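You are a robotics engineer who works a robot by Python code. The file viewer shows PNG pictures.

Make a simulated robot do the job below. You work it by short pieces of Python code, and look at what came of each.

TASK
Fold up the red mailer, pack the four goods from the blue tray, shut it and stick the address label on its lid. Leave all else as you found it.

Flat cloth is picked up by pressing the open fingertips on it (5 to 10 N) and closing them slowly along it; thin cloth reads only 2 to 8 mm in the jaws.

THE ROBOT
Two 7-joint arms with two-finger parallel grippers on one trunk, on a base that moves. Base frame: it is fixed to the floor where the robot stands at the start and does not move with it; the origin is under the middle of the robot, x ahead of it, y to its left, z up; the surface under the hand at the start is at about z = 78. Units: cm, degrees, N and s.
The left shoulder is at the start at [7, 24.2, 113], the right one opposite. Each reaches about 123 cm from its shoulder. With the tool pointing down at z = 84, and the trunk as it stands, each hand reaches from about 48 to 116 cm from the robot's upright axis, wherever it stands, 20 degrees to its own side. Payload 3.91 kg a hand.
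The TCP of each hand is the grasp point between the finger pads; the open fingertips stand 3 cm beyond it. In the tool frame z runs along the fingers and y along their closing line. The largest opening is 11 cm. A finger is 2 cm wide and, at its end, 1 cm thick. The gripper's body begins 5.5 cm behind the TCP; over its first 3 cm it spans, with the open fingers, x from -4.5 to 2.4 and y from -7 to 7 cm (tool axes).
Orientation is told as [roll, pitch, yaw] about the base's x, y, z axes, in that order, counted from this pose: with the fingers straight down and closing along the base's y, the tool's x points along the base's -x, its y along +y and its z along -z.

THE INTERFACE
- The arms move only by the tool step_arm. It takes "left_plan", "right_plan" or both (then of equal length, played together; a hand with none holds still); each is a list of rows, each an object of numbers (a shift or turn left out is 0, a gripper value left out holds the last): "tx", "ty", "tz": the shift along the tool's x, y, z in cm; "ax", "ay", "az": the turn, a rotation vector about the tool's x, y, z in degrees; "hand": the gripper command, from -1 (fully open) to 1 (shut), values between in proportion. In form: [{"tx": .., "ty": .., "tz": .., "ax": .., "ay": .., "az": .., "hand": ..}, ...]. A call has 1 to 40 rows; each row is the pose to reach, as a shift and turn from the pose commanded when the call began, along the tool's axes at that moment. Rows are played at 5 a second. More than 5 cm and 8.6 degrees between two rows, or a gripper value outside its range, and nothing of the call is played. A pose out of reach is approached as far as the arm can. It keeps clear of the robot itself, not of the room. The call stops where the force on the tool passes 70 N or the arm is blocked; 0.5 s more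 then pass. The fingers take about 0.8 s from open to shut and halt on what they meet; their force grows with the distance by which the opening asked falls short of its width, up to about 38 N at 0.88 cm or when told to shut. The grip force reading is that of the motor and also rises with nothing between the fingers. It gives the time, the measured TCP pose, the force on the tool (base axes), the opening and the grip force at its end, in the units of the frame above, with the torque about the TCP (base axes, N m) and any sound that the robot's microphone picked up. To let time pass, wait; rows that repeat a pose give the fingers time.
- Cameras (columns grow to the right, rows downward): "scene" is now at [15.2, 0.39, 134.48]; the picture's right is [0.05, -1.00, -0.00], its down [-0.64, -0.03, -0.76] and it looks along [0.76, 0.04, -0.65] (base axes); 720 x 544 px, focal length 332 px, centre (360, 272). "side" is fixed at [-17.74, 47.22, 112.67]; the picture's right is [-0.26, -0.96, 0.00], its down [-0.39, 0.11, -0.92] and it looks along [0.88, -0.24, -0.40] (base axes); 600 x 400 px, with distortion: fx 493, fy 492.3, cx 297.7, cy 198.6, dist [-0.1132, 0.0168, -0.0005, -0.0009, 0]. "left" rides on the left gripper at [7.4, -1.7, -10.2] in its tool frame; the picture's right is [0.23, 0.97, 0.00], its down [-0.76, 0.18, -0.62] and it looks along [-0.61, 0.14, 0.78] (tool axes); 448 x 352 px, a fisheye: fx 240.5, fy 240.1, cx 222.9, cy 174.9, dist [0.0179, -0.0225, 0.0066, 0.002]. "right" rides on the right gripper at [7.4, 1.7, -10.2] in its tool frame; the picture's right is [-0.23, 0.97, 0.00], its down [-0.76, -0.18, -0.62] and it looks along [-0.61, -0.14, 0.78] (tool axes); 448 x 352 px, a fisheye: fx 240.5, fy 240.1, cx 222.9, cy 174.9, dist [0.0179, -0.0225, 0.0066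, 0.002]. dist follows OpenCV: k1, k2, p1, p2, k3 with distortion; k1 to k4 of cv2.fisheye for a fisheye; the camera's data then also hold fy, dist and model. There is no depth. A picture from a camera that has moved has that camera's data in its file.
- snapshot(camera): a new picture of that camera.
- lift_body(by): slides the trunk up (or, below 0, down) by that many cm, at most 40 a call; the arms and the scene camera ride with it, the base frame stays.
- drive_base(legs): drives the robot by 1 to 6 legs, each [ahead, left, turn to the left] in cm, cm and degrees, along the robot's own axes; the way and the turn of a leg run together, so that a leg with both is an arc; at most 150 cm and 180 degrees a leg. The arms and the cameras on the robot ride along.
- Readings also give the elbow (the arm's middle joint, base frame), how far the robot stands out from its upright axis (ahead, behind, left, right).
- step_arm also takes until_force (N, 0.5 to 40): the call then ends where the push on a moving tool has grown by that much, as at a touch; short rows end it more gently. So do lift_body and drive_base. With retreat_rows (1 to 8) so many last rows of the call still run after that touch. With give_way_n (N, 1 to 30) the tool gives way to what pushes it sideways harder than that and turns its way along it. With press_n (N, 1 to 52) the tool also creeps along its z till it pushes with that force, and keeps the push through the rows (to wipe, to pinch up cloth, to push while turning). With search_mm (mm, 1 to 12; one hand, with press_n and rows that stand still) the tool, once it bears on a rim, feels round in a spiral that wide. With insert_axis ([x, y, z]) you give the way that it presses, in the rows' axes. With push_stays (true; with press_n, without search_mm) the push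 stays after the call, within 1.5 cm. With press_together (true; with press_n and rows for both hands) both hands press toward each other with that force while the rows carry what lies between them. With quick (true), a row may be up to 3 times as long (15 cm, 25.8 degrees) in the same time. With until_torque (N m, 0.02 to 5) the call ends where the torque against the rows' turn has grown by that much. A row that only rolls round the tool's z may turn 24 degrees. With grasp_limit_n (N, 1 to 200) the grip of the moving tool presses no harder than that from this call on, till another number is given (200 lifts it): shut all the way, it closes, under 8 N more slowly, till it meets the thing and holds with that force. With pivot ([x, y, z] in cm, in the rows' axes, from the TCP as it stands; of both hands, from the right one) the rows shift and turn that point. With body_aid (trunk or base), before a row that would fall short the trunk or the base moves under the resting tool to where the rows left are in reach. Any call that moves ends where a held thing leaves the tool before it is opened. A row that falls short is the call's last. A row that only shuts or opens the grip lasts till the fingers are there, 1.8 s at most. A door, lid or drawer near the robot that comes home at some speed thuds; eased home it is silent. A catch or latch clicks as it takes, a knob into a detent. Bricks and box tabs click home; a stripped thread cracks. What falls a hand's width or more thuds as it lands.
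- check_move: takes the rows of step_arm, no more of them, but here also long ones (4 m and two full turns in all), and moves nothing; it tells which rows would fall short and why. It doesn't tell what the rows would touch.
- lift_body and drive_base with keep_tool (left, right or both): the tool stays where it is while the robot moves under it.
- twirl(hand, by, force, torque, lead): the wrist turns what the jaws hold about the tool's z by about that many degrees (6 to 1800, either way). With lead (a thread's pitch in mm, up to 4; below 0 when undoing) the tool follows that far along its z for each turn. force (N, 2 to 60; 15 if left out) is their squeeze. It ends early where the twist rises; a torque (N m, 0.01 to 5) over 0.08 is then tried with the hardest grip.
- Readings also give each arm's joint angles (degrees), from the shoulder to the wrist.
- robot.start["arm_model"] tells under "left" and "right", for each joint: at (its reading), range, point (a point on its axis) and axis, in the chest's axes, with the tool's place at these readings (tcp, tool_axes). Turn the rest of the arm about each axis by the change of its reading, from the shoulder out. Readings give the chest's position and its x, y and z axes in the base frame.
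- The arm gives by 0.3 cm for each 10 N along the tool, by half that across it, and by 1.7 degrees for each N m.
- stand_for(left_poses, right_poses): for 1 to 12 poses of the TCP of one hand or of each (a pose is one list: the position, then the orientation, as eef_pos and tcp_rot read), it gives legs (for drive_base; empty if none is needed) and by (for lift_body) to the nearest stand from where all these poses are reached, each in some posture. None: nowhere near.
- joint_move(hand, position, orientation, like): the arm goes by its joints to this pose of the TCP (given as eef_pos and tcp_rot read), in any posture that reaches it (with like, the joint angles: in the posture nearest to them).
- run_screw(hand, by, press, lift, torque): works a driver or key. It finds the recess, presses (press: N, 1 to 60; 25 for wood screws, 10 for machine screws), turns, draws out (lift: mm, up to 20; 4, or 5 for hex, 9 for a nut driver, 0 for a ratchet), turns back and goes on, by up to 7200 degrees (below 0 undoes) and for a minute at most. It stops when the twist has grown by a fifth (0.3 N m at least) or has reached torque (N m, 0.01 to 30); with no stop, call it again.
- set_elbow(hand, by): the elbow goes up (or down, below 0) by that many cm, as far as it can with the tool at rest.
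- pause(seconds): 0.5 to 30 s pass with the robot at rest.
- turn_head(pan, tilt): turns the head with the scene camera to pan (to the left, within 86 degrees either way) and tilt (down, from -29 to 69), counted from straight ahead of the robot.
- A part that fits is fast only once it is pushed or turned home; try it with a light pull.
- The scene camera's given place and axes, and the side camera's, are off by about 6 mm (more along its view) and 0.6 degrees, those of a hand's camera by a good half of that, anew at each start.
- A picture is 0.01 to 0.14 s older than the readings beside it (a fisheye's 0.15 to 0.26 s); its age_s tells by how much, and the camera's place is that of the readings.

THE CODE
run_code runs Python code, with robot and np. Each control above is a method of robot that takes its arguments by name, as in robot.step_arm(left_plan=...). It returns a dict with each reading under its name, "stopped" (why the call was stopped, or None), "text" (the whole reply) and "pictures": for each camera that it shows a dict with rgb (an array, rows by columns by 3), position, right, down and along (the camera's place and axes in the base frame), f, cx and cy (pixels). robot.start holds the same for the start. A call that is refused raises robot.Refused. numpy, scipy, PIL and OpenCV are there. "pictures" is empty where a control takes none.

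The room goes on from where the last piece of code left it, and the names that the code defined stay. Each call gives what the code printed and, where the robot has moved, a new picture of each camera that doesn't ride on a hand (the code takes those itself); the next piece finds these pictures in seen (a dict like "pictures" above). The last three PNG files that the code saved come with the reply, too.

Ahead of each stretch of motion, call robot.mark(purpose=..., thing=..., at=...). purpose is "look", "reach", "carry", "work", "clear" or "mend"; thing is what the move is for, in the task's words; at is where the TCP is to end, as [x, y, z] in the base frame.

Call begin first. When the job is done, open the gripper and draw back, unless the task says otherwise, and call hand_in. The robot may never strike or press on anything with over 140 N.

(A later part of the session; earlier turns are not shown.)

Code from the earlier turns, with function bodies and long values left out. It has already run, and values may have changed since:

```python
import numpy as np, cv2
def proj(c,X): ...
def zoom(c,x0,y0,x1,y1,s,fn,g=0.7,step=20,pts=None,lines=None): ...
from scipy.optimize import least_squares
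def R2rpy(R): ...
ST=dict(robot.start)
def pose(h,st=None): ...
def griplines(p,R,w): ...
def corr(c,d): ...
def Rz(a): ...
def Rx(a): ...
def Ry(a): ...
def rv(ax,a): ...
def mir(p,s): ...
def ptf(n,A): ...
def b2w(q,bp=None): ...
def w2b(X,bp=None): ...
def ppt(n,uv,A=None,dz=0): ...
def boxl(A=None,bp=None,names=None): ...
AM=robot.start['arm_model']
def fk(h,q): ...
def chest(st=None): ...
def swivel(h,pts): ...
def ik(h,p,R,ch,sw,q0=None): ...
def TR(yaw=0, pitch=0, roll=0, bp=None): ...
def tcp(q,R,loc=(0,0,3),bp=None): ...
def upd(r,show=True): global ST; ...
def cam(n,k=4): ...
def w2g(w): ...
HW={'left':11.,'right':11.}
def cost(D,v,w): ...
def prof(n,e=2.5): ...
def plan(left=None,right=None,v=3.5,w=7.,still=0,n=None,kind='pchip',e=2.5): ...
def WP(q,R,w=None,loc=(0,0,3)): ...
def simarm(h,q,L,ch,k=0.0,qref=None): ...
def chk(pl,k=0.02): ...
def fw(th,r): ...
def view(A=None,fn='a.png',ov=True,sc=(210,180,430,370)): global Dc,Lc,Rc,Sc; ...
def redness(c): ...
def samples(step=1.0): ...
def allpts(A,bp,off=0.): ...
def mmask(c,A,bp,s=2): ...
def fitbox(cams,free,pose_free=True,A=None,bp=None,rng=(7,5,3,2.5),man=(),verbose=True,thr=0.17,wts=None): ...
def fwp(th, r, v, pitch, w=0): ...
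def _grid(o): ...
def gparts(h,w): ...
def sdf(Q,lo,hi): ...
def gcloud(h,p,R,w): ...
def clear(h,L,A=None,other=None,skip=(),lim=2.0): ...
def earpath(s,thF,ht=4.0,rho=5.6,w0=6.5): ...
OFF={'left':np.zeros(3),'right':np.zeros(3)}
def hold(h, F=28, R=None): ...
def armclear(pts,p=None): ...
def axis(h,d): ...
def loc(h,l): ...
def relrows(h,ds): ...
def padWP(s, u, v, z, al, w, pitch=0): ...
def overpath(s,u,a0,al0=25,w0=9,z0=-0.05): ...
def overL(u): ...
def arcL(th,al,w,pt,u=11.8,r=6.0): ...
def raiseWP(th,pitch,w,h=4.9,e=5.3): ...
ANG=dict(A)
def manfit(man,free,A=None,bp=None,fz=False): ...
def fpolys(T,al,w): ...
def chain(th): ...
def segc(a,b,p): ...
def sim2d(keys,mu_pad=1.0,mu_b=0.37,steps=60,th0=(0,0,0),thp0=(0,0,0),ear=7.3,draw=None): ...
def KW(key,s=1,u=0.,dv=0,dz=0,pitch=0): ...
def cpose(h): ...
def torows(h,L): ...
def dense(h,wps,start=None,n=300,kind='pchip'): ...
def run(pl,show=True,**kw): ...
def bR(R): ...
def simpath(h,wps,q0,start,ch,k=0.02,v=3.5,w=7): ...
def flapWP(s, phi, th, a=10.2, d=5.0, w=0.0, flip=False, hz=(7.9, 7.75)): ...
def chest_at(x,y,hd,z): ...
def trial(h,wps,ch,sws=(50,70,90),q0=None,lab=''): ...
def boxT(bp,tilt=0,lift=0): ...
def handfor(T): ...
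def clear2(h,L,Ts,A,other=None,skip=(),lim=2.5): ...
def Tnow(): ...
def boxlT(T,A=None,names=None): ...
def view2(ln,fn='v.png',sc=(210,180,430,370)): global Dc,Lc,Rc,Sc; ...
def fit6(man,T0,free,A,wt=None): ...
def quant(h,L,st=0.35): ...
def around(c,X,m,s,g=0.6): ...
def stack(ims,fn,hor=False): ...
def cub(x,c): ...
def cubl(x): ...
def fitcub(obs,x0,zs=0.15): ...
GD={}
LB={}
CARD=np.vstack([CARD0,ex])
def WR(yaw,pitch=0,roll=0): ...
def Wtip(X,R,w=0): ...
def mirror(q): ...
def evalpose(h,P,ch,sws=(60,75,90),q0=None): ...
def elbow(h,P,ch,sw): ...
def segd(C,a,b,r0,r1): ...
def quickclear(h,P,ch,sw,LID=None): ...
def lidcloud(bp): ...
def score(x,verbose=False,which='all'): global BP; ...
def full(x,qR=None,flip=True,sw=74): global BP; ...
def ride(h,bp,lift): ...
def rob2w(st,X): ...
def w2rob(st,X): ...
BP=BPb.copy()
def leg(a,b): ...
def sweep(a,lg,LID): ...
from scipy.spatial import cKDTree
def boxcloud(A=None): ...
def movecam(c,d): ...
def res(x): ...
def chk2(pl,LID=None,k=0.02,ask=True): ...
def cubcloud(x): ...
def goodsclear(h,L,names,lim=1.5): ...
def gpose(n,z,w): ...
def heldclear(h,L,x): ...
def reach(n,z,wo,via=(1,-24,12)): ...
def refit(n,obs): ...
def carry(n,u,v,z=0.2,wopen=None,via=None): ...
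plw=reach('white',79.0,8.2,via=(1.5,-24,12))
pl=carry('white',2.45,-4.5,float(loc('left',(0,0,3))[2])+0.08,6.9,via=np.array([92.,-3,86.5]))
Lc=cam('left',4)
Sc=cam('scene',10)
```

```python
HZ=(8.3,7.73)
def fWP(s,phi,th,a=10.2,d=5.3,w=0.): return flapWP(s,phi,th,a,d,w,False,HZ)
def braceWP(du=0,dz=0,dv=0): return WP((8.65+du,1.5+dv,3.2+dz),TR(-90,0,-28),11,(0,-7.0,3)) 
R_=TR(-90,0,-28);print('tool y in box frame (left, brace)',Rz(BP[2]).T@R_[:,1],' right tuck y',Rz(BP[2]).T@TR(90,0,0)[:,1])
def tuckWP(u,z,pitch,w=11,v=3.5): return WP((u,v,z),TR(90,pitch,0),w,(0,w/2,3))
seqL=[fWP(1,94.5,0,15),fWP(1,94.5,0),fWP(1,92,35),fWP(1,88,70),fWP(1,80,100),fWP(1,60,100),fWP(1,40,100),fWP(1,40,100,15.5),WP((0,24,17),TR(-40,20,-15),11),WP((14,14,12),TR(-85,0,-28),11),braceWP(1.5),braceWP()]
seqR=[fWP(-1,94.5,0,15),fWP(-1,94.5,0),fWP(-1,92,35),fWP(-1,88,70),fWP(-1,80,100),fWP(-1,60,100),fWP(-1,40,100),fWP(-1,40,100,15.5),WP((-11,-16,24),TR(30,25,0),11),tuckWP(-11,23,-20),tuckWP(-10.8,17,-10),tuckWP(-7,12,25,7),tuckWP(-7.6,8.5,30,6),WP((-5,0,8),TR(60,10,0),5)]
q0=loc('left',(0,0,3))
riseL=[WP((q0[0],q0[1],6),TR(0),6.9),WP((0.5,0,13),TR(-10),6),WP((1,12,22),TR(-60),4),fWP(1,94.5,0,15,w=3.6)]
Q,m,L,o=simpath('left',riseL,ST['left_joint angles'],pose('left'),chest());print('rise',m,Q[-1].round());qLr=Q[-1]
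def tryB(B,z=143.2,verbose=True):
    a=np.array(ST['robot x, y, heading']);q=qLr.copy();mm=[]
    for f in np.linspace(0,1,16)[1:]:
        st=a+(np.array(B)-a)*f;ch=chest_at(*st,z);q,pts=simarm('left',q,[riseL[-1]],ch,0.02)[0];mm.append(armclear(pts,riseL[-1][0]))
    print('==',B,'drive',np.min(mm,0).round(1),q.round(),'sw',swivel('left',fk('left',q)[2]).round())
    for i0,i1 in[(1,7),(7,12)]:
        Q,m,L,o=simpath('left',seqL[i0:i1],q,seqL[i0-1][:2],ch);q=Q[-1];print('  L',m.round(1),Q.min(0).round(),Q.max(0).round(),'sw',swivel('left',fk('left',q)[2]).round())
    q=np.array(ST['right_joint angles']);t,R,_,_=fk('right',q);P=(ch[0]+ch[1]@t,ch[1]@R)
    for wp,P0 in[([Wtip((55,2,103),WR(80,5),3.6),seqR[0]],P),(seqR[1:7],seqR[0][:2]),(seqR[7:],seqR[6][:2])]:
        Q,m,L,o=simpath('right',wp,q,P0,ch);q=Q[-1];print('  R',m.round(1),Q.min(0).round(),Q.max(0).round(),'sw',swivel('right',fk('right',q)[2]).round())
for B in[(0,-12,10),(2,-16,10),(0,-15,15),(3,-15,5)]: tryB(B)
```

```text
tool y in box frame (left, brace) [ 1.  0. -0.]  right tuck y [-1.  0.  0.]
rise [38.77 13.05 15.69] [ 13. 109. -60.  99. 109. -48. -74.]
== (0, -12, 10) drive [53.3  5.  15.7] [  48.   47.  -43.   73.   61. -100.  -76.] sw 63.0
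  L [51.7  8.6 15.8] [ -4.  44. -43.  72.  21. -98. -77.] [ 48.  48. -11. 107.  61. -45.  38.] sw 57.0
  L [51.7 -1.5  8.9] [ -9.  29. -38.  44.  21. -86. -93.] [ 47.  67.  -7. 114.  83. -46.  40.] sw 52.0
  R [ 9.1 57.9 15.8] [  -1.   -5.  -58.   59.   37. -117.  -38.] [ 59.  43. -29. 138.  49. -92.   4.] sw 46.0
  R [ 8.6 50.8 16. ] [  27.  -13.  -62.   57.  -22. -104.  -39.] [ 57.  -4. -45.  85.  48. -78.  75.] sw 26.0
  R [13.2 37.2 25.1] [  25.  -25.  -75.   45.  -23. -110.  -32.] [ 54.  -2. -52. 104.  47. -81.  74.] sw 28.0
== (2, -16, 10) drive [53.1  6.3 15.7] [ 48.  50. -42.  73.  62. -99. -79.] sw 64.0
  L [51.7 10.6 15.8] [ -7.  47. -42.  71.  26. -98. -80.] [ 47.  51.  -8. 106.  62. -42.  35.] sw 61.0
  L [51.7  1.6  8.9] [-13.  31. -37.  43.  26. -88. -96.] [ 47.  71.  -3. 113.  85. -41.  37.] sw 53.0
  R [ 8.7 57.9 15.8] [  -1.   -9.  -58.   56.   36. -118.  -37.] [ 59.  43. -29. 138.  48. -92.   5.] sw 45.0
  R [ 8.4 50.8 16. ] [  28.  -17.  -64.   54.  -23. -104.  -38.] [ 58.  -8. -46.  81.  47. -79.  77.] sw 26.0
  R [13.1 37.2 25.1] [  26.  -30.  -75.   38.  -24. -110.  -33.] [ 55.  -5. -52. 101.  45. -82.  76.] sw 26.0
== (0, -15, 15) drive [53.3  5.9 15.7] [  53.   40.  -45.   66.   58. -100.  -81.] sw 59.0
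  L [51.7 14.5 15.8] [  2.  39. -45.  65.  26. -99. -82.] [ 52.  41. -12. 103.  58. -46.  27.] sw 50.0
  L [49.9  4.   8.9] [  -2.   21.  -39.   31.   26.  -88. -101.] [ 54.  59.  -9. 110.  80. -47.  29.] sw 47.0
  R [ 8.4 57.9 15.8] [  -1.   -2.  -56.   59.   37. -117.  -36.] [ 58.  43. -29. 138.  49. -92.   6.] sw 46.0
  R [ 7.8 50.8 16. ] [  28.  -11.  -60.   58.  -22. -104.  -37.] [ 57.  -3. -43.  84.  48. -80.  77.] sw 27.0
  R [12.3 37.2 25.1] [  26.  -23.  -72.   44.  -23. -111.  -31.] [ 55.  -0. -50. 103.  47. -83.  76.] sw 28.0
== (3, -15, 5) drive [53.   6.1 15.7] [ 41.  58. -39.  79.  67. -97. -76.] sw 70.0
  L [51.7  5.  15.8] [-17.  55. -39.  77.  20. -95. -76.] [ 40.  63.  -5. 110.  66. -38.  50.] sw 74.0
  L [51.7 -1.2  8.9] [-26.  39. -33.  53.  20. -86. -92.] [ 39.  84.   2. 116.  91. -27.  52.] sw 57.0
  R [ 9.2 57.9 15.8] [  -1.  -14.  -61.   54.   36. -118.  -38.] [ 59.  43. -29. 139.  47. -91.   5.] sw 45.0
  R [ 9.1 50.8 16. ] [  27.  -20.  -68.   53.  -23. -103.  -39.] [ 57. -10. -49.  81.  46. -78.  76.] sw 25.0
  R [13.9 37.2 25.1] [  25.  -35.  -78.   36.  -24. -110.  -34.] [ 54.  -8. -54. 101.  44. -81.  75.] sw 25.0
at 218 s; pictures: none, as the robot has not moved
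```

```python
def braceWP(du=0,dz=0,dv=0): return WP((8.65+du,-0.5+dv,3.2+dz),TR(-90,0,-28),11,(0,-7.0,3))
def tuckWP(u,z,pitch,w=11,v=1.5): return WP((u,v,z),TR(90,pitch,0),w,(0,w/2,3))
KL={'f0':fWP(1,94.5,0,15),'f40':fWP(1,40,100),'out':fWP(1,40,100,15.5),'brace':braceWP(1.5)}
KR={'f0':fWP(-1,94.5,0,15),'f40':fWP(-1,40,100),'out':fWP(-1,40,100,15.5),'t0':tuckWP(-11,23,-20),'t1':tuckWP(-7,12,25,7),'press':WP((-5,0,8),TR(60,10,0),5)}
rg=np.array(AM['left']['range'])
def tab(B,swl=55,swr=72):
    ch=chest_at(*B);print('==',B,swl,swr)
    for h,K,sw,q0 in(('left',KL,swl,[30,45,-40,80,50,-80,-40]),('right',KR,swr,[60,0,-80,70,50,-85,10])):
        s=''
        for k,P in K.items():
            q,e,pts,s_=ik(h,P[0],P[1],ch,sw,np.array(q0,float));m=armclear(pts,P[0]);mar=np.minimum(q-rg[:,0],rg[:,1]-q)
            s+=' | %s c%.0f m%.0f(j%d)%s'%(k,m[1] if h=='left' else m[0],mar.min(),mar.argmin()+1,' E%.1f'%e if e>0.2 else '')
        print(h,s)
for B in[(0,-12,10,143),(0,-12,18,143),(2,-14,20,143),(0,-8,15,143),(3,-12,15,146),(3,-12,15,138)]: tab(B)
```

```text
== (0, -12, 10, 143) 55 72
left  | f0 c13 m11(j6) | f40 c11 m37(j4) | out c11 m30(j4) | brace c25 m37(j6)
right  | f0 c15 m22(j2) | f40 c10 m24(j2) | out c10 m25(j2) | t0 c17 m7(j2) | t1 c12 m12(j2) | press c12 m11(j2)
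== (0, -12, 18, 143) 55 72
left  | f0 c14 m13(j6) | f40 c11 m40(j4) | out c10 m33(j4) | brace c28 m32(j4)
right  | f0 c12 m24(j6) | f40 c7 m29(j6) | out c7 m23(j6) | t0 c13 m17(j2) | t1 c9 m21(j2) | press c9 m21(j2)
== (2, -14, 20, 143) 55 72
left  | f0 c16 m13(j6) | f40 c13 m41(j4) | out c12 m33(j4) | brace c29 m33(j4)
right  | f0 c11 m23(j6) | f40 c5 m27(j6) | out c5 m21(j6) | t0 c12 m18(j2) | t1 c8 m20(j2) | press c7 m21(j2)
== (0, -8, 15, 143) 55 72
left  | f0 c11 m11(j6) | f40 c7 m36(j4) | out c6 m29(j4) | brace c23 m38(j6)
right  | f0 c12 m23(j6) | f40 c8 m30(j6) | out c8 m24(j6) | t0 c13 m19(j2) | t1 c9 m22(j2) | press c8 m22(j2)
== (3, -12, 15, 146) 55 72
left  | f0 c13 m13(j6) | f40 c12 m39(j4) | out c12 m32(j4) | brace c26 m38(j6)
right  | f0 c13 m25(j6) | f40 c7 m28(j2) | out c7 m24(j6) | t0 c14 m14(j2) | t1 c10 m17(j2) | press c9 m17(j2)
== (3, -12, 15, 138) 55 72
left  | f0 c12 m7(j6) | f40 c10 m32(j4) | out c10 m25(j4) | brace c22 m33(j6)
right  | f0 c9 m21(j6) | f40 c3 m24(j6) | out c3 m18(j6) | t0 c9 m15(j2) | t1 c5 m18(j2) | press c5 m18(j2)
at 218 s; pictures: none, as the robot has not moved
```

```python
stB=np.array([1.,-12.,15.]);chB=chest_at(*stB,143.2)
def AL(phi,th=0,T=0,B=87): 
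    a=dict(ANG);a.update({'B':B,'lid':180-B-phi,'dl':th,'dr':th,'T':T});return a
ANG['B']=85.5;ANG['lid']=0
a=np.array(ST['robot x, y, heading']);q=qLr.copy();mm=[]
for f in np.linspace(0,1,16)[1:]:
    st=a+(stB-a)*f;ch=chest_at(*st,143.2);q,pts=simarm('left',q,[riseL[-1]],ch,0.02)[0];mm.append(armclear(pts,riseL[-1][0]))
print('drive',np.min(mm,0).round(1),q.round())
seqL=[fWP(1,94.5,0,15),fWP(1,94.5,0),fWP(1,92,35),fWP(1,88,70),fWP(1,80,100),fWP(1,60,100),fWP(1,40,100),fWP(1,40,100,14.5,w=2.6),WP((-6.5,17.5,15),TR(-15,35,0),4),WP((2,17,16),TR(-62,10,0),9),WP((13,7,11),TR(-88,0,-18),11),braceWP(1.5,1),braceWP()]
for i0,i1 in[(1,7),(7,13)]:
    Q,m,L,o=simpath('left',seqL[i0:i1],q,seqL[i0-1][:2],chB);q=Q[-1];print('  L',m.round(1),Q.min(0).round(),Q.max(0).round(),'sw',swivel('left',fk('left',q)[2]).round())
clear('left',L,AL(40,90),other=[seqR[6]],lim=2)
qh,e,pts,s_=ik('right',seqR[0][0],seqR[0][1],chB,82,np.array([60,0,-80,70,50,-85,-20.]));print(qh.round(),e,s_)
seqR=seqR[:8]+[WP((-11,-16,24),TR(30,25,0),11),tuckWP(-11,23,-20),tuckWP(-10.8,17,-10),tuckWP(-7,12,25,7),tuckWP(-7.6,8.5,30,6),WP((-5,0,8),TR(60,10,0),5)]
q=qh
for wp,P0 in[(seqR[1:7],seqR[0][:2]),(seqR[7:],seqR[6][:2])]:
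    Q,m,L,o=simpath('right',wp,q,P0,chB);q=Q[-1];print('  R',m.round(1),Q.min(0).round(),Q.max(0).round(),'sw',swivel('right',fk('right',q)[2]).round())
qa=np.array(ST['right_joint angles']);t0=chB[0]+chB[1]@fk('right',qa)[0];BX=boxcloud();out=[]
for f in np.linspace(0,1,11):
    t,R,pts,_=fk('right',qa+(qh-qa)*f);X_=chB[0]+chB[1]@t;ln=seqR[0][0]-t0;d=X_-t0;g=gcloud('right',X_,chB[1]@R,3.5)
    out.append([*X_,armclear(pts@chB[1].T+chB[0],X_)[0],cKDTree(CARD).query(g)[0].min(),cKDTree(BX).query(g)[0].min(),np.linalg.norm(d-ln*np.clip(d@ln/(ln@ln),0,1))])
print(np.round(out,1))
pl=plan(left=riseL,v=3.6,w=8);pl['left']=quant('left',pl['left']);chk2(pl);clear('left',pl['left'],lim=2)
```

```text
drive [53.3  4.9 15.7] [  51.   41.  -45.   71.   59. -101.  -78.]
  L [51.7 11.6 15.8] [  1.  39. -45.  70.  22. -99. -78.] [ 51.  42. -14. 106.  58. -47.  32.] sw 51.0
  L [50.5  1.1  9. ] [ -3.  24. -45.  45.  22. -85. -91.] [ 49.  60. -11. 112.  73. -48.  33.] sw 50.0
left 25 near: {('body', 'T'): (-0.12, 0), ('f+', 'dl'): (1.02, 0), ('f-', 'dl'): (0.58, 17), ('f-', 'lid'): (0.34, 24), ('f-', 'B'): (0.34, 24), ('body', 'lid'): (1.97, 24)}
[ 74.   7. -88.  65.  80. -86. -26.] 4.4819260971694207e-13 81.9999999999872
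  R [ 7.5 50.8 16. ] [ 47.   3. -88.  64.  -2. -94. -27.] [ 72.   7. -72.  89.  78. -84.  99.] sw 59.0
  R [ 7.5 39.2 25.1] [  45.  -12.  -86.   57.   -4. -105.  -22.] [ 59.  11. -67. 108.  68. -85.  98.] sw 45.0
[[ 49.8 -21.7  96.6  13.8  11.3  46.3   0. ]
 [ 52.7 -16.7  94.    8.9   6.8  40.5   3.4]
 [ 55.4 -11.2  92.1   4.2   3.5  34.5   6.2]
 [ 57.9  -5.4  91.1   1.6   1.6  28.5   8.2]
 [ 60.4   0.3  90.8   3.5   3.   22.7   9.7]
 [ 62.9   5.7  91.1   3.7   4.8  17.3  10.5]
 [ 65.5  10.6  92.1   2.7   8.2  11.4  10.5]
 [ 68.4  14.9  93.7   3.2  12.8   6.2   9.7]
 [ 71.8  18.5  96.    5.9  17.3   2.9   7.9]
 [ 75.8  21.4  99.3  10.6  21.6   1.5   4.7]
 [ 80.4  23.6 103.9  16.1  26.6   2.3   0. ]]
{'left': 17} every row is in reach
   left arm card/leftwall/backwall/box [38.8 13.  15.7  3.2] q [ 12. 110. -59.  99. 109. -48. -74.] sw 137.0
left 17 near: {('f+', 'base'): (1.95, 0), ('f-', 'base'): (2.0, 0), ('body', 'lid'): (1.94, 0), ('f-', 'gr'): (1.95, 1), ('f-', 'ir'): (1.95, 1), ('low', 'z'): (1.95, 0), ('f+', 'dl'): (1.42, 14)}
at 218 s; pictures: scene, side
```

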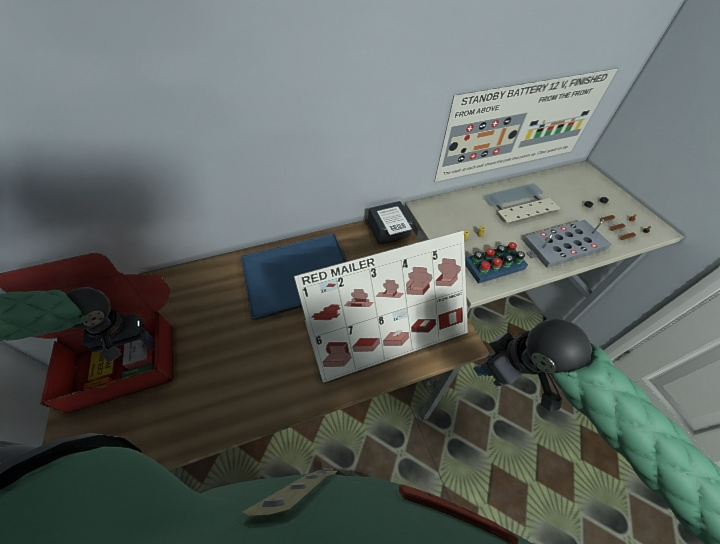

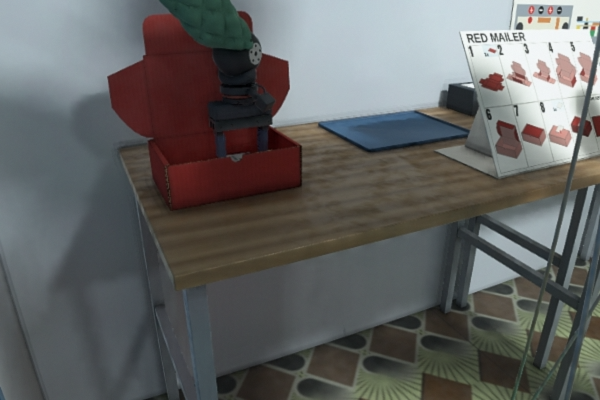

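```python
for nm,P in[('flap',fWP(1,94.5,0,17,w=3.6)),('mid',WP((2,9,24),TR(-70),3.6))]:
    out=[]
    for f in np.linspace(0,1,6):
        ch=chest_at(*(a+(stB-a)*f),143.2);out.append(min(quickclear('left',P,ch,sw)[1] for sw in range(40,150,5)))
    print(nm,np.round(out,1))
    rl=riseL[:2]+([riseL[2]] if nm=='flap' else [])+[P]
    Q,m,L,o=simpath('left',rl,ST['left_joint angles'],pose('left'),chest());q=Q[-1];mm=[]
    for f in np.linspace(0,1,16)[1:]:
        ch=chest_at(*(a+(stB-a)*f),143.2);q,pts=simarm('left',q,[P],ch,0.02)[0];mm.append((armclear(pts,P[0])[1],swivel('left',fk('left',q)[2])))
    print(np.round(mm).T)
lg=leg(a,stB);print(lg);sweep(a,lg,boxcloud())
```

```text
flap [6.7 5.4 4.7 4.8 5.8 7.6]
[[ 11.   9.   7.   6.   5.   5.   5.   6.   7.   8.   9.  10.  10.  11.  12.]
 [131. 125. 118. 109. 100.  91.  84.  78.  74.  70.  67.  64.  62.  60.  59.]]
mid [5.4 3.7 2.7 2.3 2.7 3.8]
[[ 14.  12.   9.   7.   4.   3.   3.   4.   5.   6.   7.   7.   8.   9.  10.]
 [142. 136. 130. 123. 114. 102.  89.  81.  75.  71.  67.  64.  62.  60.  58.]]
[-11.3, 2.1, 33.2]
left card/leftwall/backwall/arm-box/hand-box/hand-card [39.2 -6.8 24.   3.7  0.3 39. ] end [23.81 60.74 82.55]
right card/leftwall/backwall/arm-box/hand-box/hand-card [13.6 96.  56.3 56.8 46.  10.9] end [ 49.86 -21.47  96.  ]
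at 218 s; pictures: none, as the robot has not moved
```

```python
riseL=[WP((q0[0],q0[1],6),TR(0),6.9),WP((0.8,0,13),TR(-10),6),WP((1.5,12,22.5),TR(-60),4),fWP(1,94.5,0,17,w=3.6)]
pl=plan(left=riseL,v=3.8,w=8);pl['left']=[(p,R,6.9 if w>5.5 else 3.6) for p,R,w in pl['left']];chk2(pl);clear('left',pl['left'],lim=2)
robot.mark(purpose='reach',thing='left dust flap of the red mailer',at=[round(float(x),1) for x in pl['left'][-1][0]])
r=run(pl)
r=robot.drive_base(legs=[lg],keep_tool='left');upd(r);print(ST['robot x, y, heading'],pose('left')[0]-pl['left'][-1][0])
cp,cR=chest();pts=fk('left',ST['left_joint angles'])[2];print(swivel('left',pts),armclear(pts@cR.T+cp,pose('left')[0]))
qa=np.array(ST['right_joint angles']);t0=pose('right')[0];BX=boxcloud()
for X,yw in[((48,-2,108),75),((52,4,108),80)]:
    Pm=(np.array(X,float),WR(yw,8));qh,e,pts,s_=ik('right',*Pm,chest(),88,np.array([60,20,-80,110,50,-85,-0.]));print(qh.round(),e,s_);out=[]
    for f in np.linspace(0,1,7):
        t,R,pts,_=fk('right',qa+(qh-qa)*f);X_=cp+cR@t;g=gcloud('right',X_,cR@R,3.5)
        out.append([*X_,armclear(pts@cR.T+cp,X_)[0],cKDTree(CARD).query(g)[0].min(),cKDTree(BX).query(g)[0].min()])
    print(np.round(out,1))
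    Q,m,L,o=simpath('right',[fWP(-1,94.5,0,20),fWP(-1,94.5,0,15)],qh,Pm,chest());print(m,Q[-1].round(),swivel('right',fk('right',Q[-1])[2]))
```

```text
{'left': 17} every row is in reach
   left arm card/leftwall/backwall/box [38.9 13.  15.5  3.2] q [ 14. 111. -59. 100. 110. -49. -74.] sw 136.0
left 17 near: {('f+', 'base'): (1.98, 0), ('body', 'lid'): (1.94, 0), ('f-', 'gr'): (1.95, 1), ('f-', 'ir'): (1.95, 1), ('low', 'z'): (1.98, 0), ('body', 'T'): (1.67, 9)}
t 222.0 stopped: None
  left tip(b) [ 9.38 16.03 24.69] rpy [ -4.4   0.  -80.1] F(b) [0.46 0.32 0.5 ] T [ 0.    0.   -0.02] w 3.59 gf 0.1 
     el [41.39, 55.12, 161.97] q [8.1, 113.5, -57.4, 101.2, 114.2, -45.3, -76.3]
  right tip(b) [-34.2  -81.95  14.91] rpy [ -0.1 -17.9  26.6] F(b) [ 0.57 -0.81 -0.3 ] T [ 0.02  0.03 -0.02] w 3.45 gf 0.0 
     el [-1.07, -74.76, 104.11] q [-5.8, 45.6, -24.9, 138.3, 37.1, -86.9, 4.1]
  >> left joints allow a turn about the tool's z of: [100.0, -280.0]
   left err(b) [-0.26 -0.28  0.01] swivel 141 clear [51.88 14.48 16.07] chest z 143.02
t 231.1 stopped: None
  left tip(b) [ 9.95 15.72 24.61] rpy [ -4.5   0.4 -80. ] F(b) [ 0.97 -0.27 -0.4 ] T [ 0.03 -0.02 -0.02] w 3.59 gf 0.0 
     el [26.4, 54.77, 117.76] q [49.9, 40.9, -39.0, 75.6, 56.1, -105.3, -76.8]
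  right tip(b) [-27.35 -54.91  14.96] rpy [ -0.1 -18.   59.3] F(b) [ 0.67 -0.22  0.3 ] T [-0.    0.03 -0.03] w 3.45 gf 0.0 
     el [22.84, -70.07, 104.11] q [-5.8, 45.6, -25.0, 138.9, 36.8, -87.4, 4.4]
[1.46, -11.56, 14.4] [ 0.41 -0.54 -0.07]
55.490006621974345 (np.float64(60.12069305418869), np.float64(12.284786213927607), np.float64(15.531626221096712))
[ 76.  38. -99. 135.  65. -80.  39.] 4.77142130755694e-12 87.99999999994927
[[ 49.6 -21.8  96.4  13.8  11.3  46.4]
 [ 49.8 -13.8  99.5  13.8  11.5  39.7]
 [ 49.1  -7.4 102.5  14.9  14.4  35.6]
 [ 47.8  -3.1 105.   17.3  17.3  33.2]
 [ 46.8  -0.8 106.6  16.5  19.3  32.6]
 [ 46.7  -0.4 107.4  16.1  20.2  33. ]
 [ 48.   -2.  108.   19.7  19.2  34.3]]
[14.57 57.92 15.52] [ 73.   7. -85.  67.  78. -88. -26.] 79.24461755911511
[ 77.  32. -97. 127.  69. -78.  31.] 3.190695335283554e-11 87.99999999969725
[[ 49.6 -21.8  96.4  13.8  11.3  46.4]
 [ 50.5 -13.2  98.9  12.7  10.6  38.9]
 [ 50.4  -6.  101.7  13.2  13.3  33.5]
 [ 49.8  -0.5 104.2  15.7  15.5  30. ]
 [ 49.4   3.  106.   14.5  18.   28.5]
 [ 49.9   4.5 107.1  14.3  19.2  28. ]
 [ 52.    4.  108.   18.9  18.7  28.5]]
[14.84 57.92 15.51] [ 74.   7. -86.  67.  78. -87. -26.] 79.99547276933967
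at 231 s; pictures: scene, side
```

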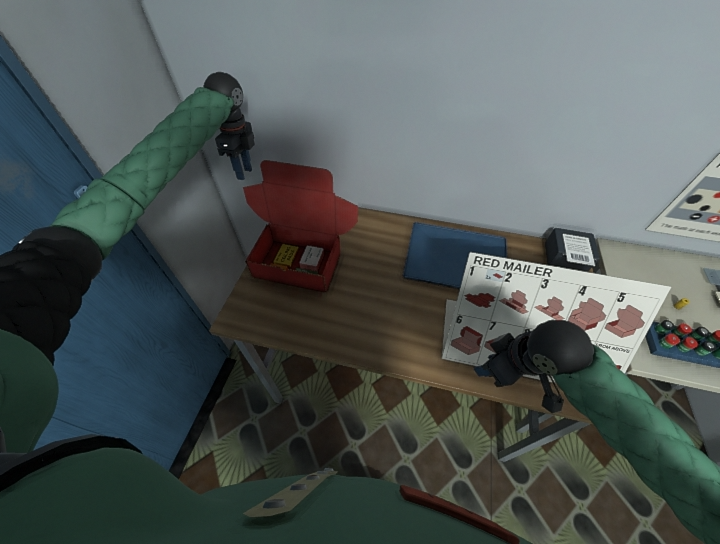

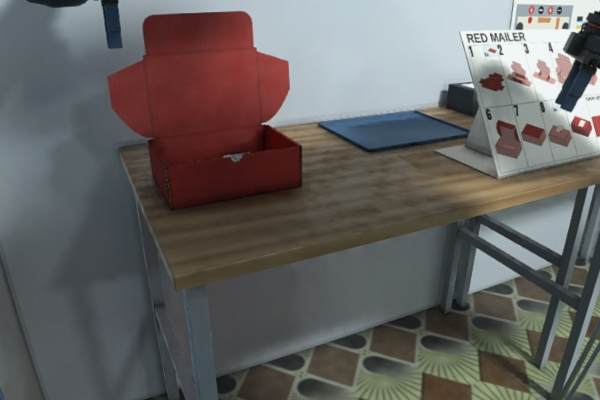

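```python
Pf=fWP(-1,94.5,0,16,w=3.6)
robot.mark(purpose='reach',thing='right dust flap of the red mailer',at=[round(float(x),1) for x in Pf[0]])
r=robot.joint_move(hand='right',position=[float(x) for x in Pm[0]],orientation=[float(x) for x in R2rpy(Pm[1])],like=[float(x) for x in qh]);upd(r,False);print(r['stopped'],ST['right_joint angles'],pose('right')[0])
pl=plan(right=[WP((2,-19,26.5),TR(85,-2,0),HW['right']),(Pf[0],Pf[1],HW['right'])],v=4.4,w=8);chk2(pl);clear('right',pl['right'],lim=3)
r=run(pl)
view2(boxl(ANG),sc=(210,120,430,310))
```

```text
None [76.1, 32.4, -95.8, 128.0, 67.7, -80.1, 31.8] [ 52.13   4.02 107.89]
{'right': 11} every row is in reach
   right arm card/leftwall/backwall/box [15.7 57.9 15.7 13.2] q [ 75.   8. -87.  68.  80. -87. -25.] sw 81.0
right 11 near: {}
t 239.8 stopped: None
  left tip(b) [ 9.88 15.81 24.71] rpy [ -4.3   0.3 -80.2] F(b) [-0.5  -0.52 -0.1 ] T [-0.03 -0.   -0.02] w 3.59 gf 0.0 
     el [26.19, 55.18, 118.09] q [49.5, 41.3, -38.9, 77.0, 56.2, -105.6, -76.1]
  right tip(b) [  9.43 -16.25  23.53] rpy [  4.7   0.4 100.2] F(b) [ 0.28 -0.15 -0.1 ] T [ 0.01 -0.02 -0.03] w 3.45 gf 0.0 
     el [66.59, -24.13, 132.54] q [79.0, 8.3, -93.5, 70.2, 85.2, -83.3, -23.1]
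  >> right joints allow a turn about the tool's z of: [200.0, -140.0]
   right err(b) [-0.11  0.07 -0.15] swivel 88 clear [18.96 57.82 16.13] chest z 143.14
at 240 s; pictures: scene, side, v.png
```

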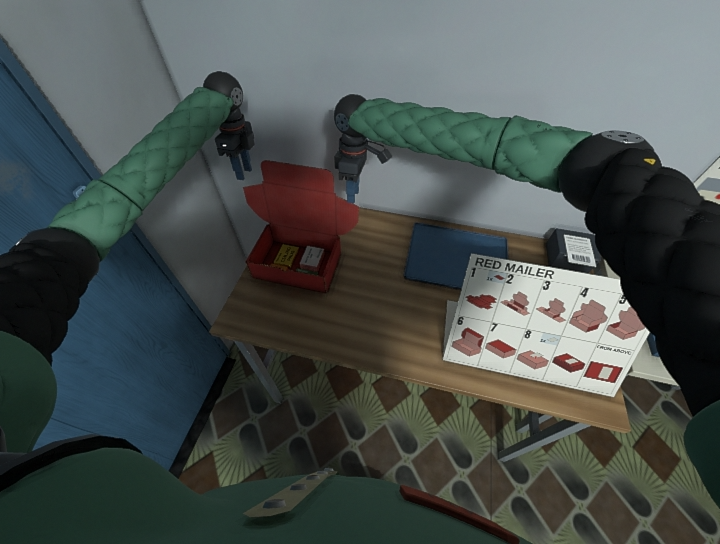

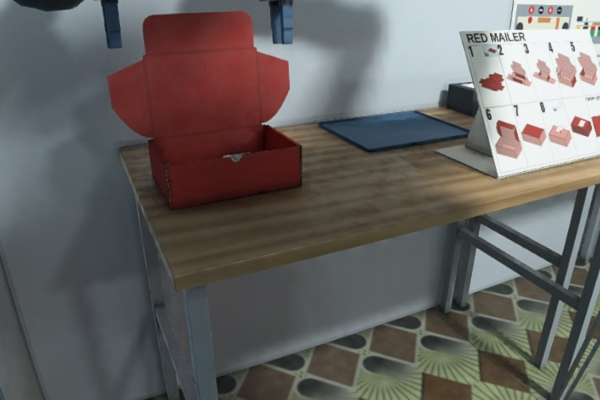

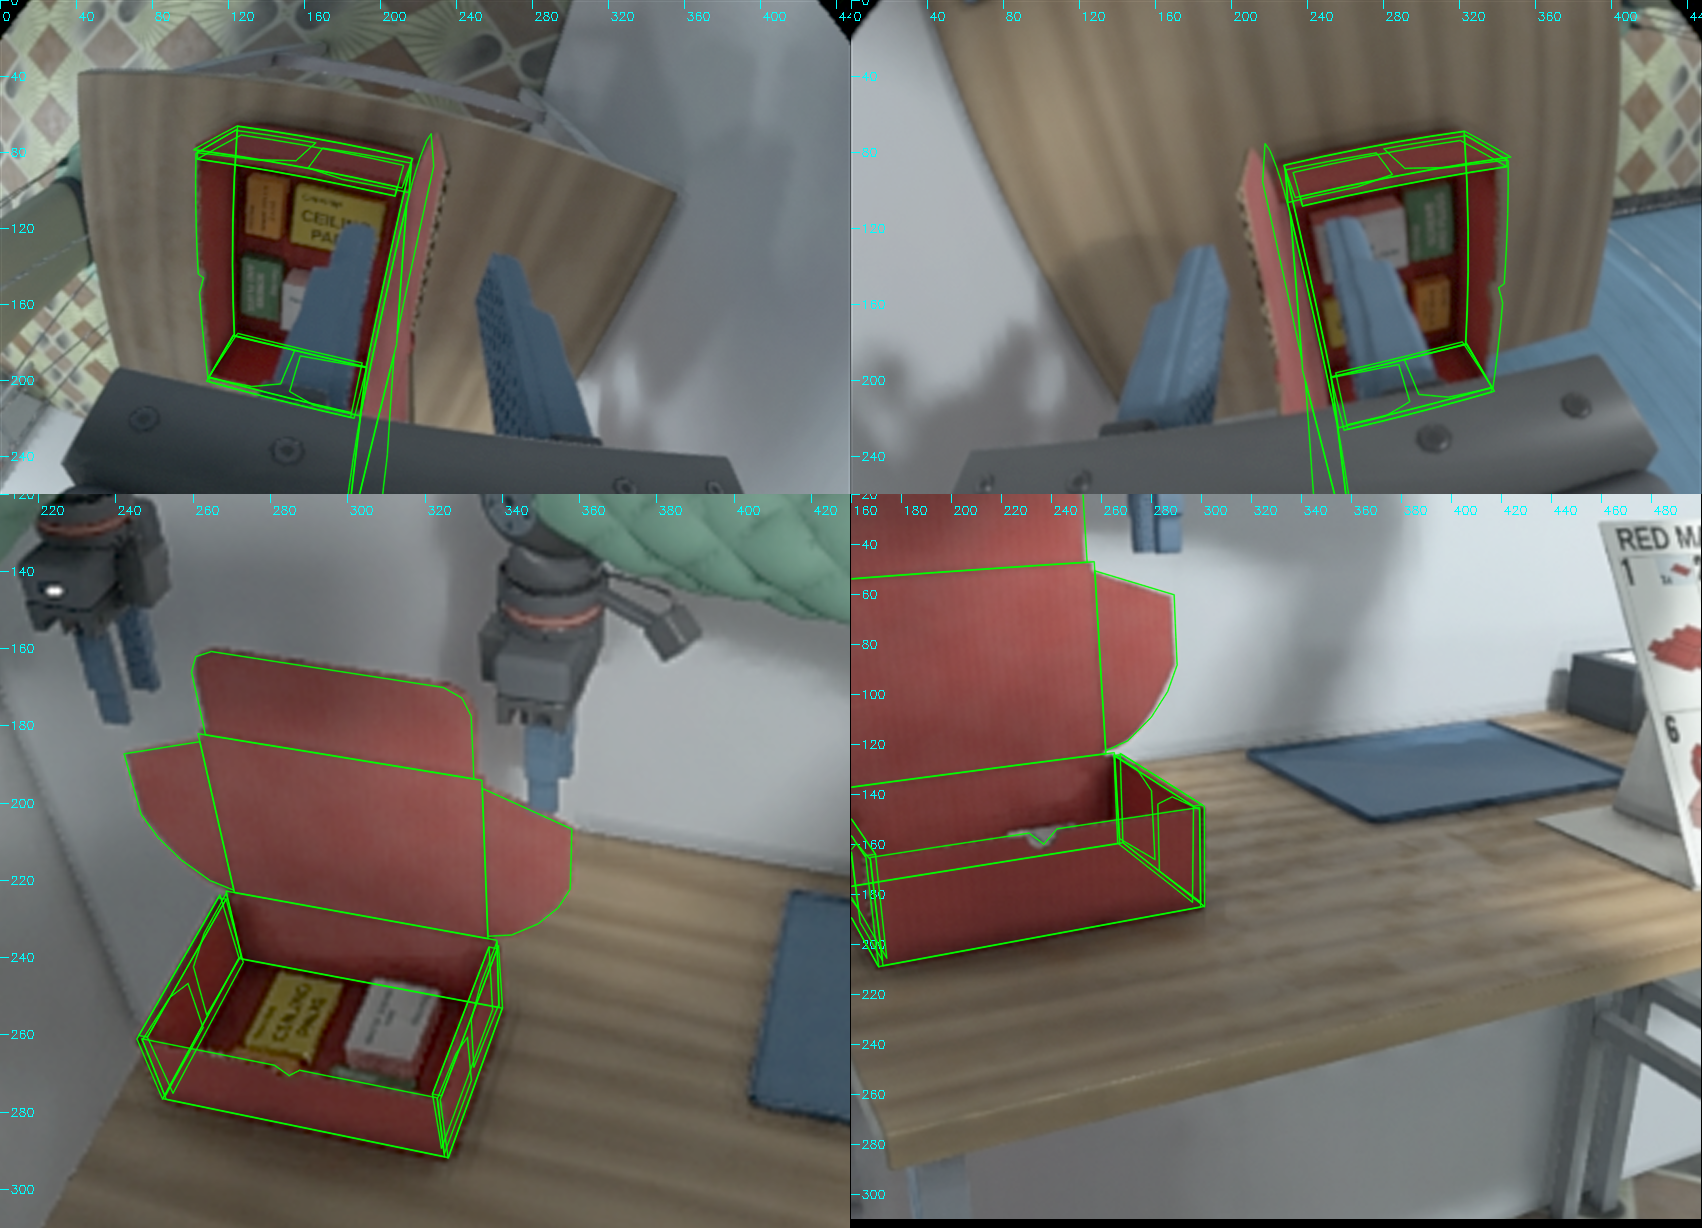

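```python
Lc=cam('left',10);Rc=cam('right',10)
stack([zoom(Lc,90,55,250,230,6,None,0.55,step=10),zoom(Rc,195,55,355,230,6,None,0.55,step=10)],'a.png',True)
```

```text
at 240 s; pictures: a.png
```

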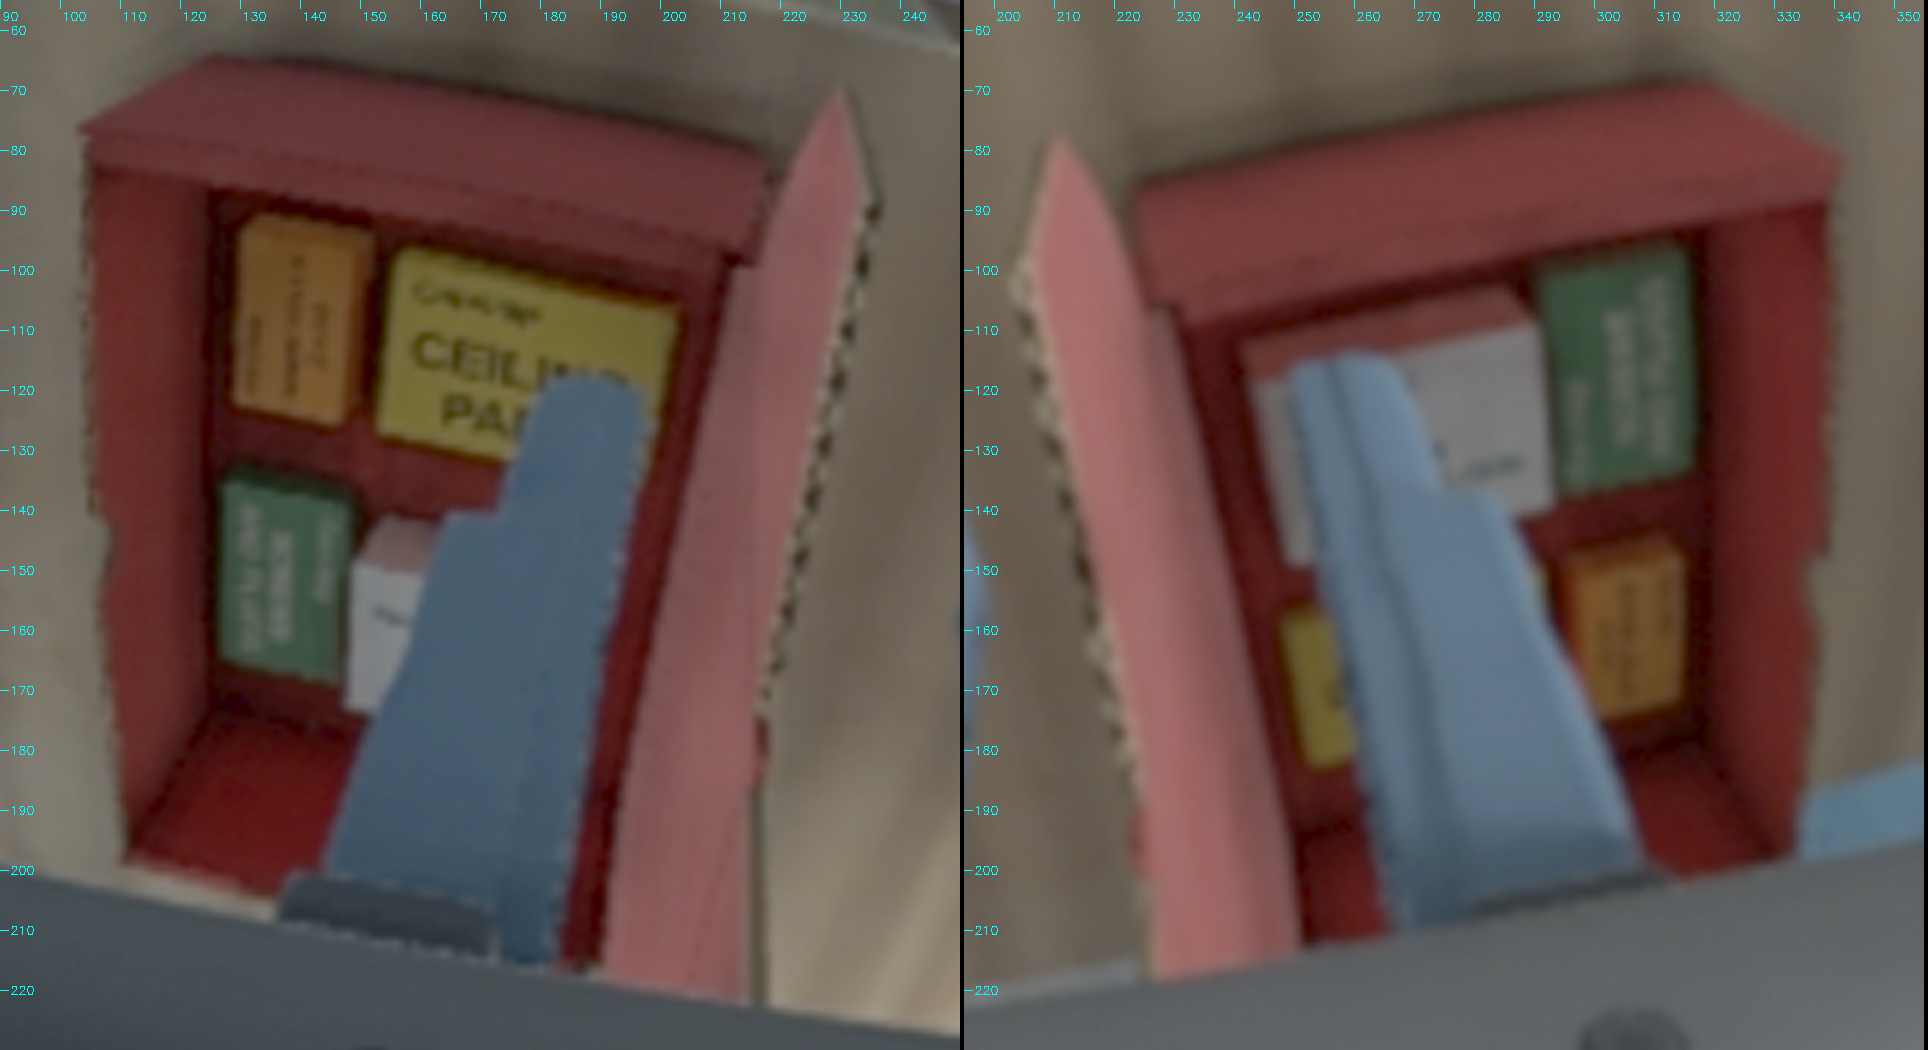

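```python
def fitp(obs,free,A,bp,fz=0.15):
    # obs: (cam, panel or None, point, pixel)
    def un(x):
        b=np.array(bp,float);b[:3]+=x[:3];b[3]+=x[3];a=dict(A);a.update(zip(free,x[4:]));return a,b
    def res(x):
        a,b=un(x);return np.r_[np.concatenate([proj(c,b2w(ppt(n,p,a) if n else p,b))[0]-px for c,n,p,px in obs]),x[3]/fz,x[:3]/[2,2,4],(x[4:]-[A[k] for k in free])/30]
    s=least_squares(res,np.r_[np.zeros(4),[A[k] for k in free]],loss='soft_l1');a,b=un(s.x)
    print('fit',b,'shift(b)',(np.r_[s.x[:2],0]@Rz(bp[2]))[:2],{k:round(float(a[k]),1) for k in free},'res',s.fun[:2*len(obs)].round(1));return a,b
oL=[(Lc,None,(-7.95,12.2,-.15),(125,64.3)),(Lc,None,(7.95,12.2,-.15),(218,80.5)),(Lc,None,(-7.95,12.2,7.75),(103,76)),(Lc,'F',(-15.55,-11.4),(110.5,198.5)),(Lc,'dl',(22.3,17.75),(229.7,69)),(Lc,'dl',(28,17.75),(235,88.5)),(Lc,'dl',(30.3,11),(217.5,175)),(Lc,'B',(15.65,11.75),(213,99))]
oR=[(Rc,None,(7.95,-12.2,-.15),(223.5,85.5)),(Rc,None,(-7.95,-12.2,-.15),(318,68)),(Rc,None,(-7.95,-12.2,7.75),(341.7,80.7)),(Rc,'dr',(22.3,-17.75),(210.5,77)),(Rc,'dr',(28,-17.75),(204.5,98.5)),(Rc,'dr',(30.3,-11),(224.5,189)),(Rc,'B',(15.65,-11.75),(228,106.5))]
fitp(oL,['B','lid','F'],ANG,BP);fitp(oR,['B','lid'],ANG,BP);A_,bp_=fitp(oL+oR,['B','lid','F','dl','dr'],ANG,BP)
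```

```text
fit [68.02 38.18  9.83 78.25] shift(b) [0.06 0.17] {'B': 88.2, 'lid': -6.4, 'F': 93.3} res [ 0.6 -0.2  0.   0.9 -0.8  0.3  0.2 -0.9 -0.9  0.1  0.6 -1.5 -0.1  0.2  0.3  1.3]
fit [68.57 38.06 10.4  78.05] shift(b) [ 0.57 -0.04] {'B': 88.5, 'lid': -5.9} res [-0.5  0.9  0.2 -0.5  0.5  0.2  0.6 -0.3 -0.5 -0.6  0.1  0.6 -0.3  0.5]
fit [68.35 37.99 10.84 78.03] shift(b) [ 0.34 -0.07] {'B': 88.1, 'lid': -5.8, 'F': 88.7, 'dl': -1.0, 'dr': 0.2} res [ 1.3  1.7  0.4  1.2  0.3  2.5  0.1 -0.5 -0.5  0.5  0.5 -1.5 -0.3 -0.8  0.9  1.5  0.4  0.9  0.8 -1.2  1.3 -0.6  0.9  0.  -0.6 -0.   0.1  0.8  0.4  0.5]
at 240 s; pictures: none, as the robot has not moved
```

```python
BP=np.array([68.3,38.1,10.1,78.25]);ANG.update({'B':88.3,'lid':-6,'F':91,'dl':0,'dr':0});HZ=(8.1,7.6)
pl=plan(left=[fWP(1,97.7,0,14.5,w=3.6),fWP(1,97.7,0,w=3.6)],right=[fWP(-1,97.7,0,14.5,w=HW['right']),fWP(-1,97.7,0,w=HW['right'])],v=1.8,e=2)
for h in pl: pl[h]=pl[h]+[(pl[h][-1][0],pl[h][-1][1],0)]
chk2(pl);clear('left',pl['left'][:-1],lim=2);clear('right',pl['right'][:-1],lim=2)
robot.mark(purpose='reach',thing='dust flaps of the red mailer',at=[round(float(x),1) for x in pl['right'][-1][0]])
r=run(pl,grasp_limit_n=16)
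view2(boxl(ANG),sc=(210,120,430,310))
```

```text
{'left': 8, 'right': 8} every row is in reach
   left arm card/leftwall/backwall/box [60.3 12.3 13.8  7.8] q [  48.   38.  -41.   69.   55. -102.  -79.] sw 56.0
   right arm card/leftwall/backwall/box [12.5 57.8 13.8  7.9] q [ 71.   6. -86.  62.  79. -86. -29.] sw 79.0
left 7 near: {('body', 'T'): (1.4, 6), ('f+', 'dl'): (1.79, 6), ('f-', 'dl'): (1.65, 4)}
right 7 near: {('f+', 'dr'): (1.52, 3), ('f-', 'dr'): (1.69, 6), ('body', 'T'): (1.4, 6)}
t 243.4 stopped: None
  left tip(b) [ 9.54 16.31 17.71] rpy [ -7.8   0.1 -79.7] F(b) [-0.11  2.25  0.3 ] T [-0.04 -0.18  0.01] w 0.2 gf 37.3 
     el [26.46, 53.45, 115.95] q [48.0, 39.4, -40.4, 71.0, 55.2, -103.2, -78.4]
  right tip(b) [  9.66 -16.44  17.7 ] rpy [ 7.6 -0.1 99.8] F(b) [ 0.27 -2.49  1.  ] T [ 0.01  0.06 -0.05] w 0.18 gf 33.8 
     el [65.48, -22.78, 129.43] q [75.9, 6.6, -94.3, 64.5, 86.2, -81.6, -26.9]
  >> left joints allow a turn about the tool's z of: [90.0, -270.0]
  >> right joints allow a turn about the tool's z of: [200.0, -140.0]
   left err(b) [ 0.08  0.01 -0.  ] swivel 56 clear [60.27 13.22 15.11] chest z 142.62
   right err(b) [ 0.19 -0.15 -0.01] swivel 88 clear [15.54 58.12 15.07] chest z 142.62
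at 243 s; pictures: scene, side, v.png
```

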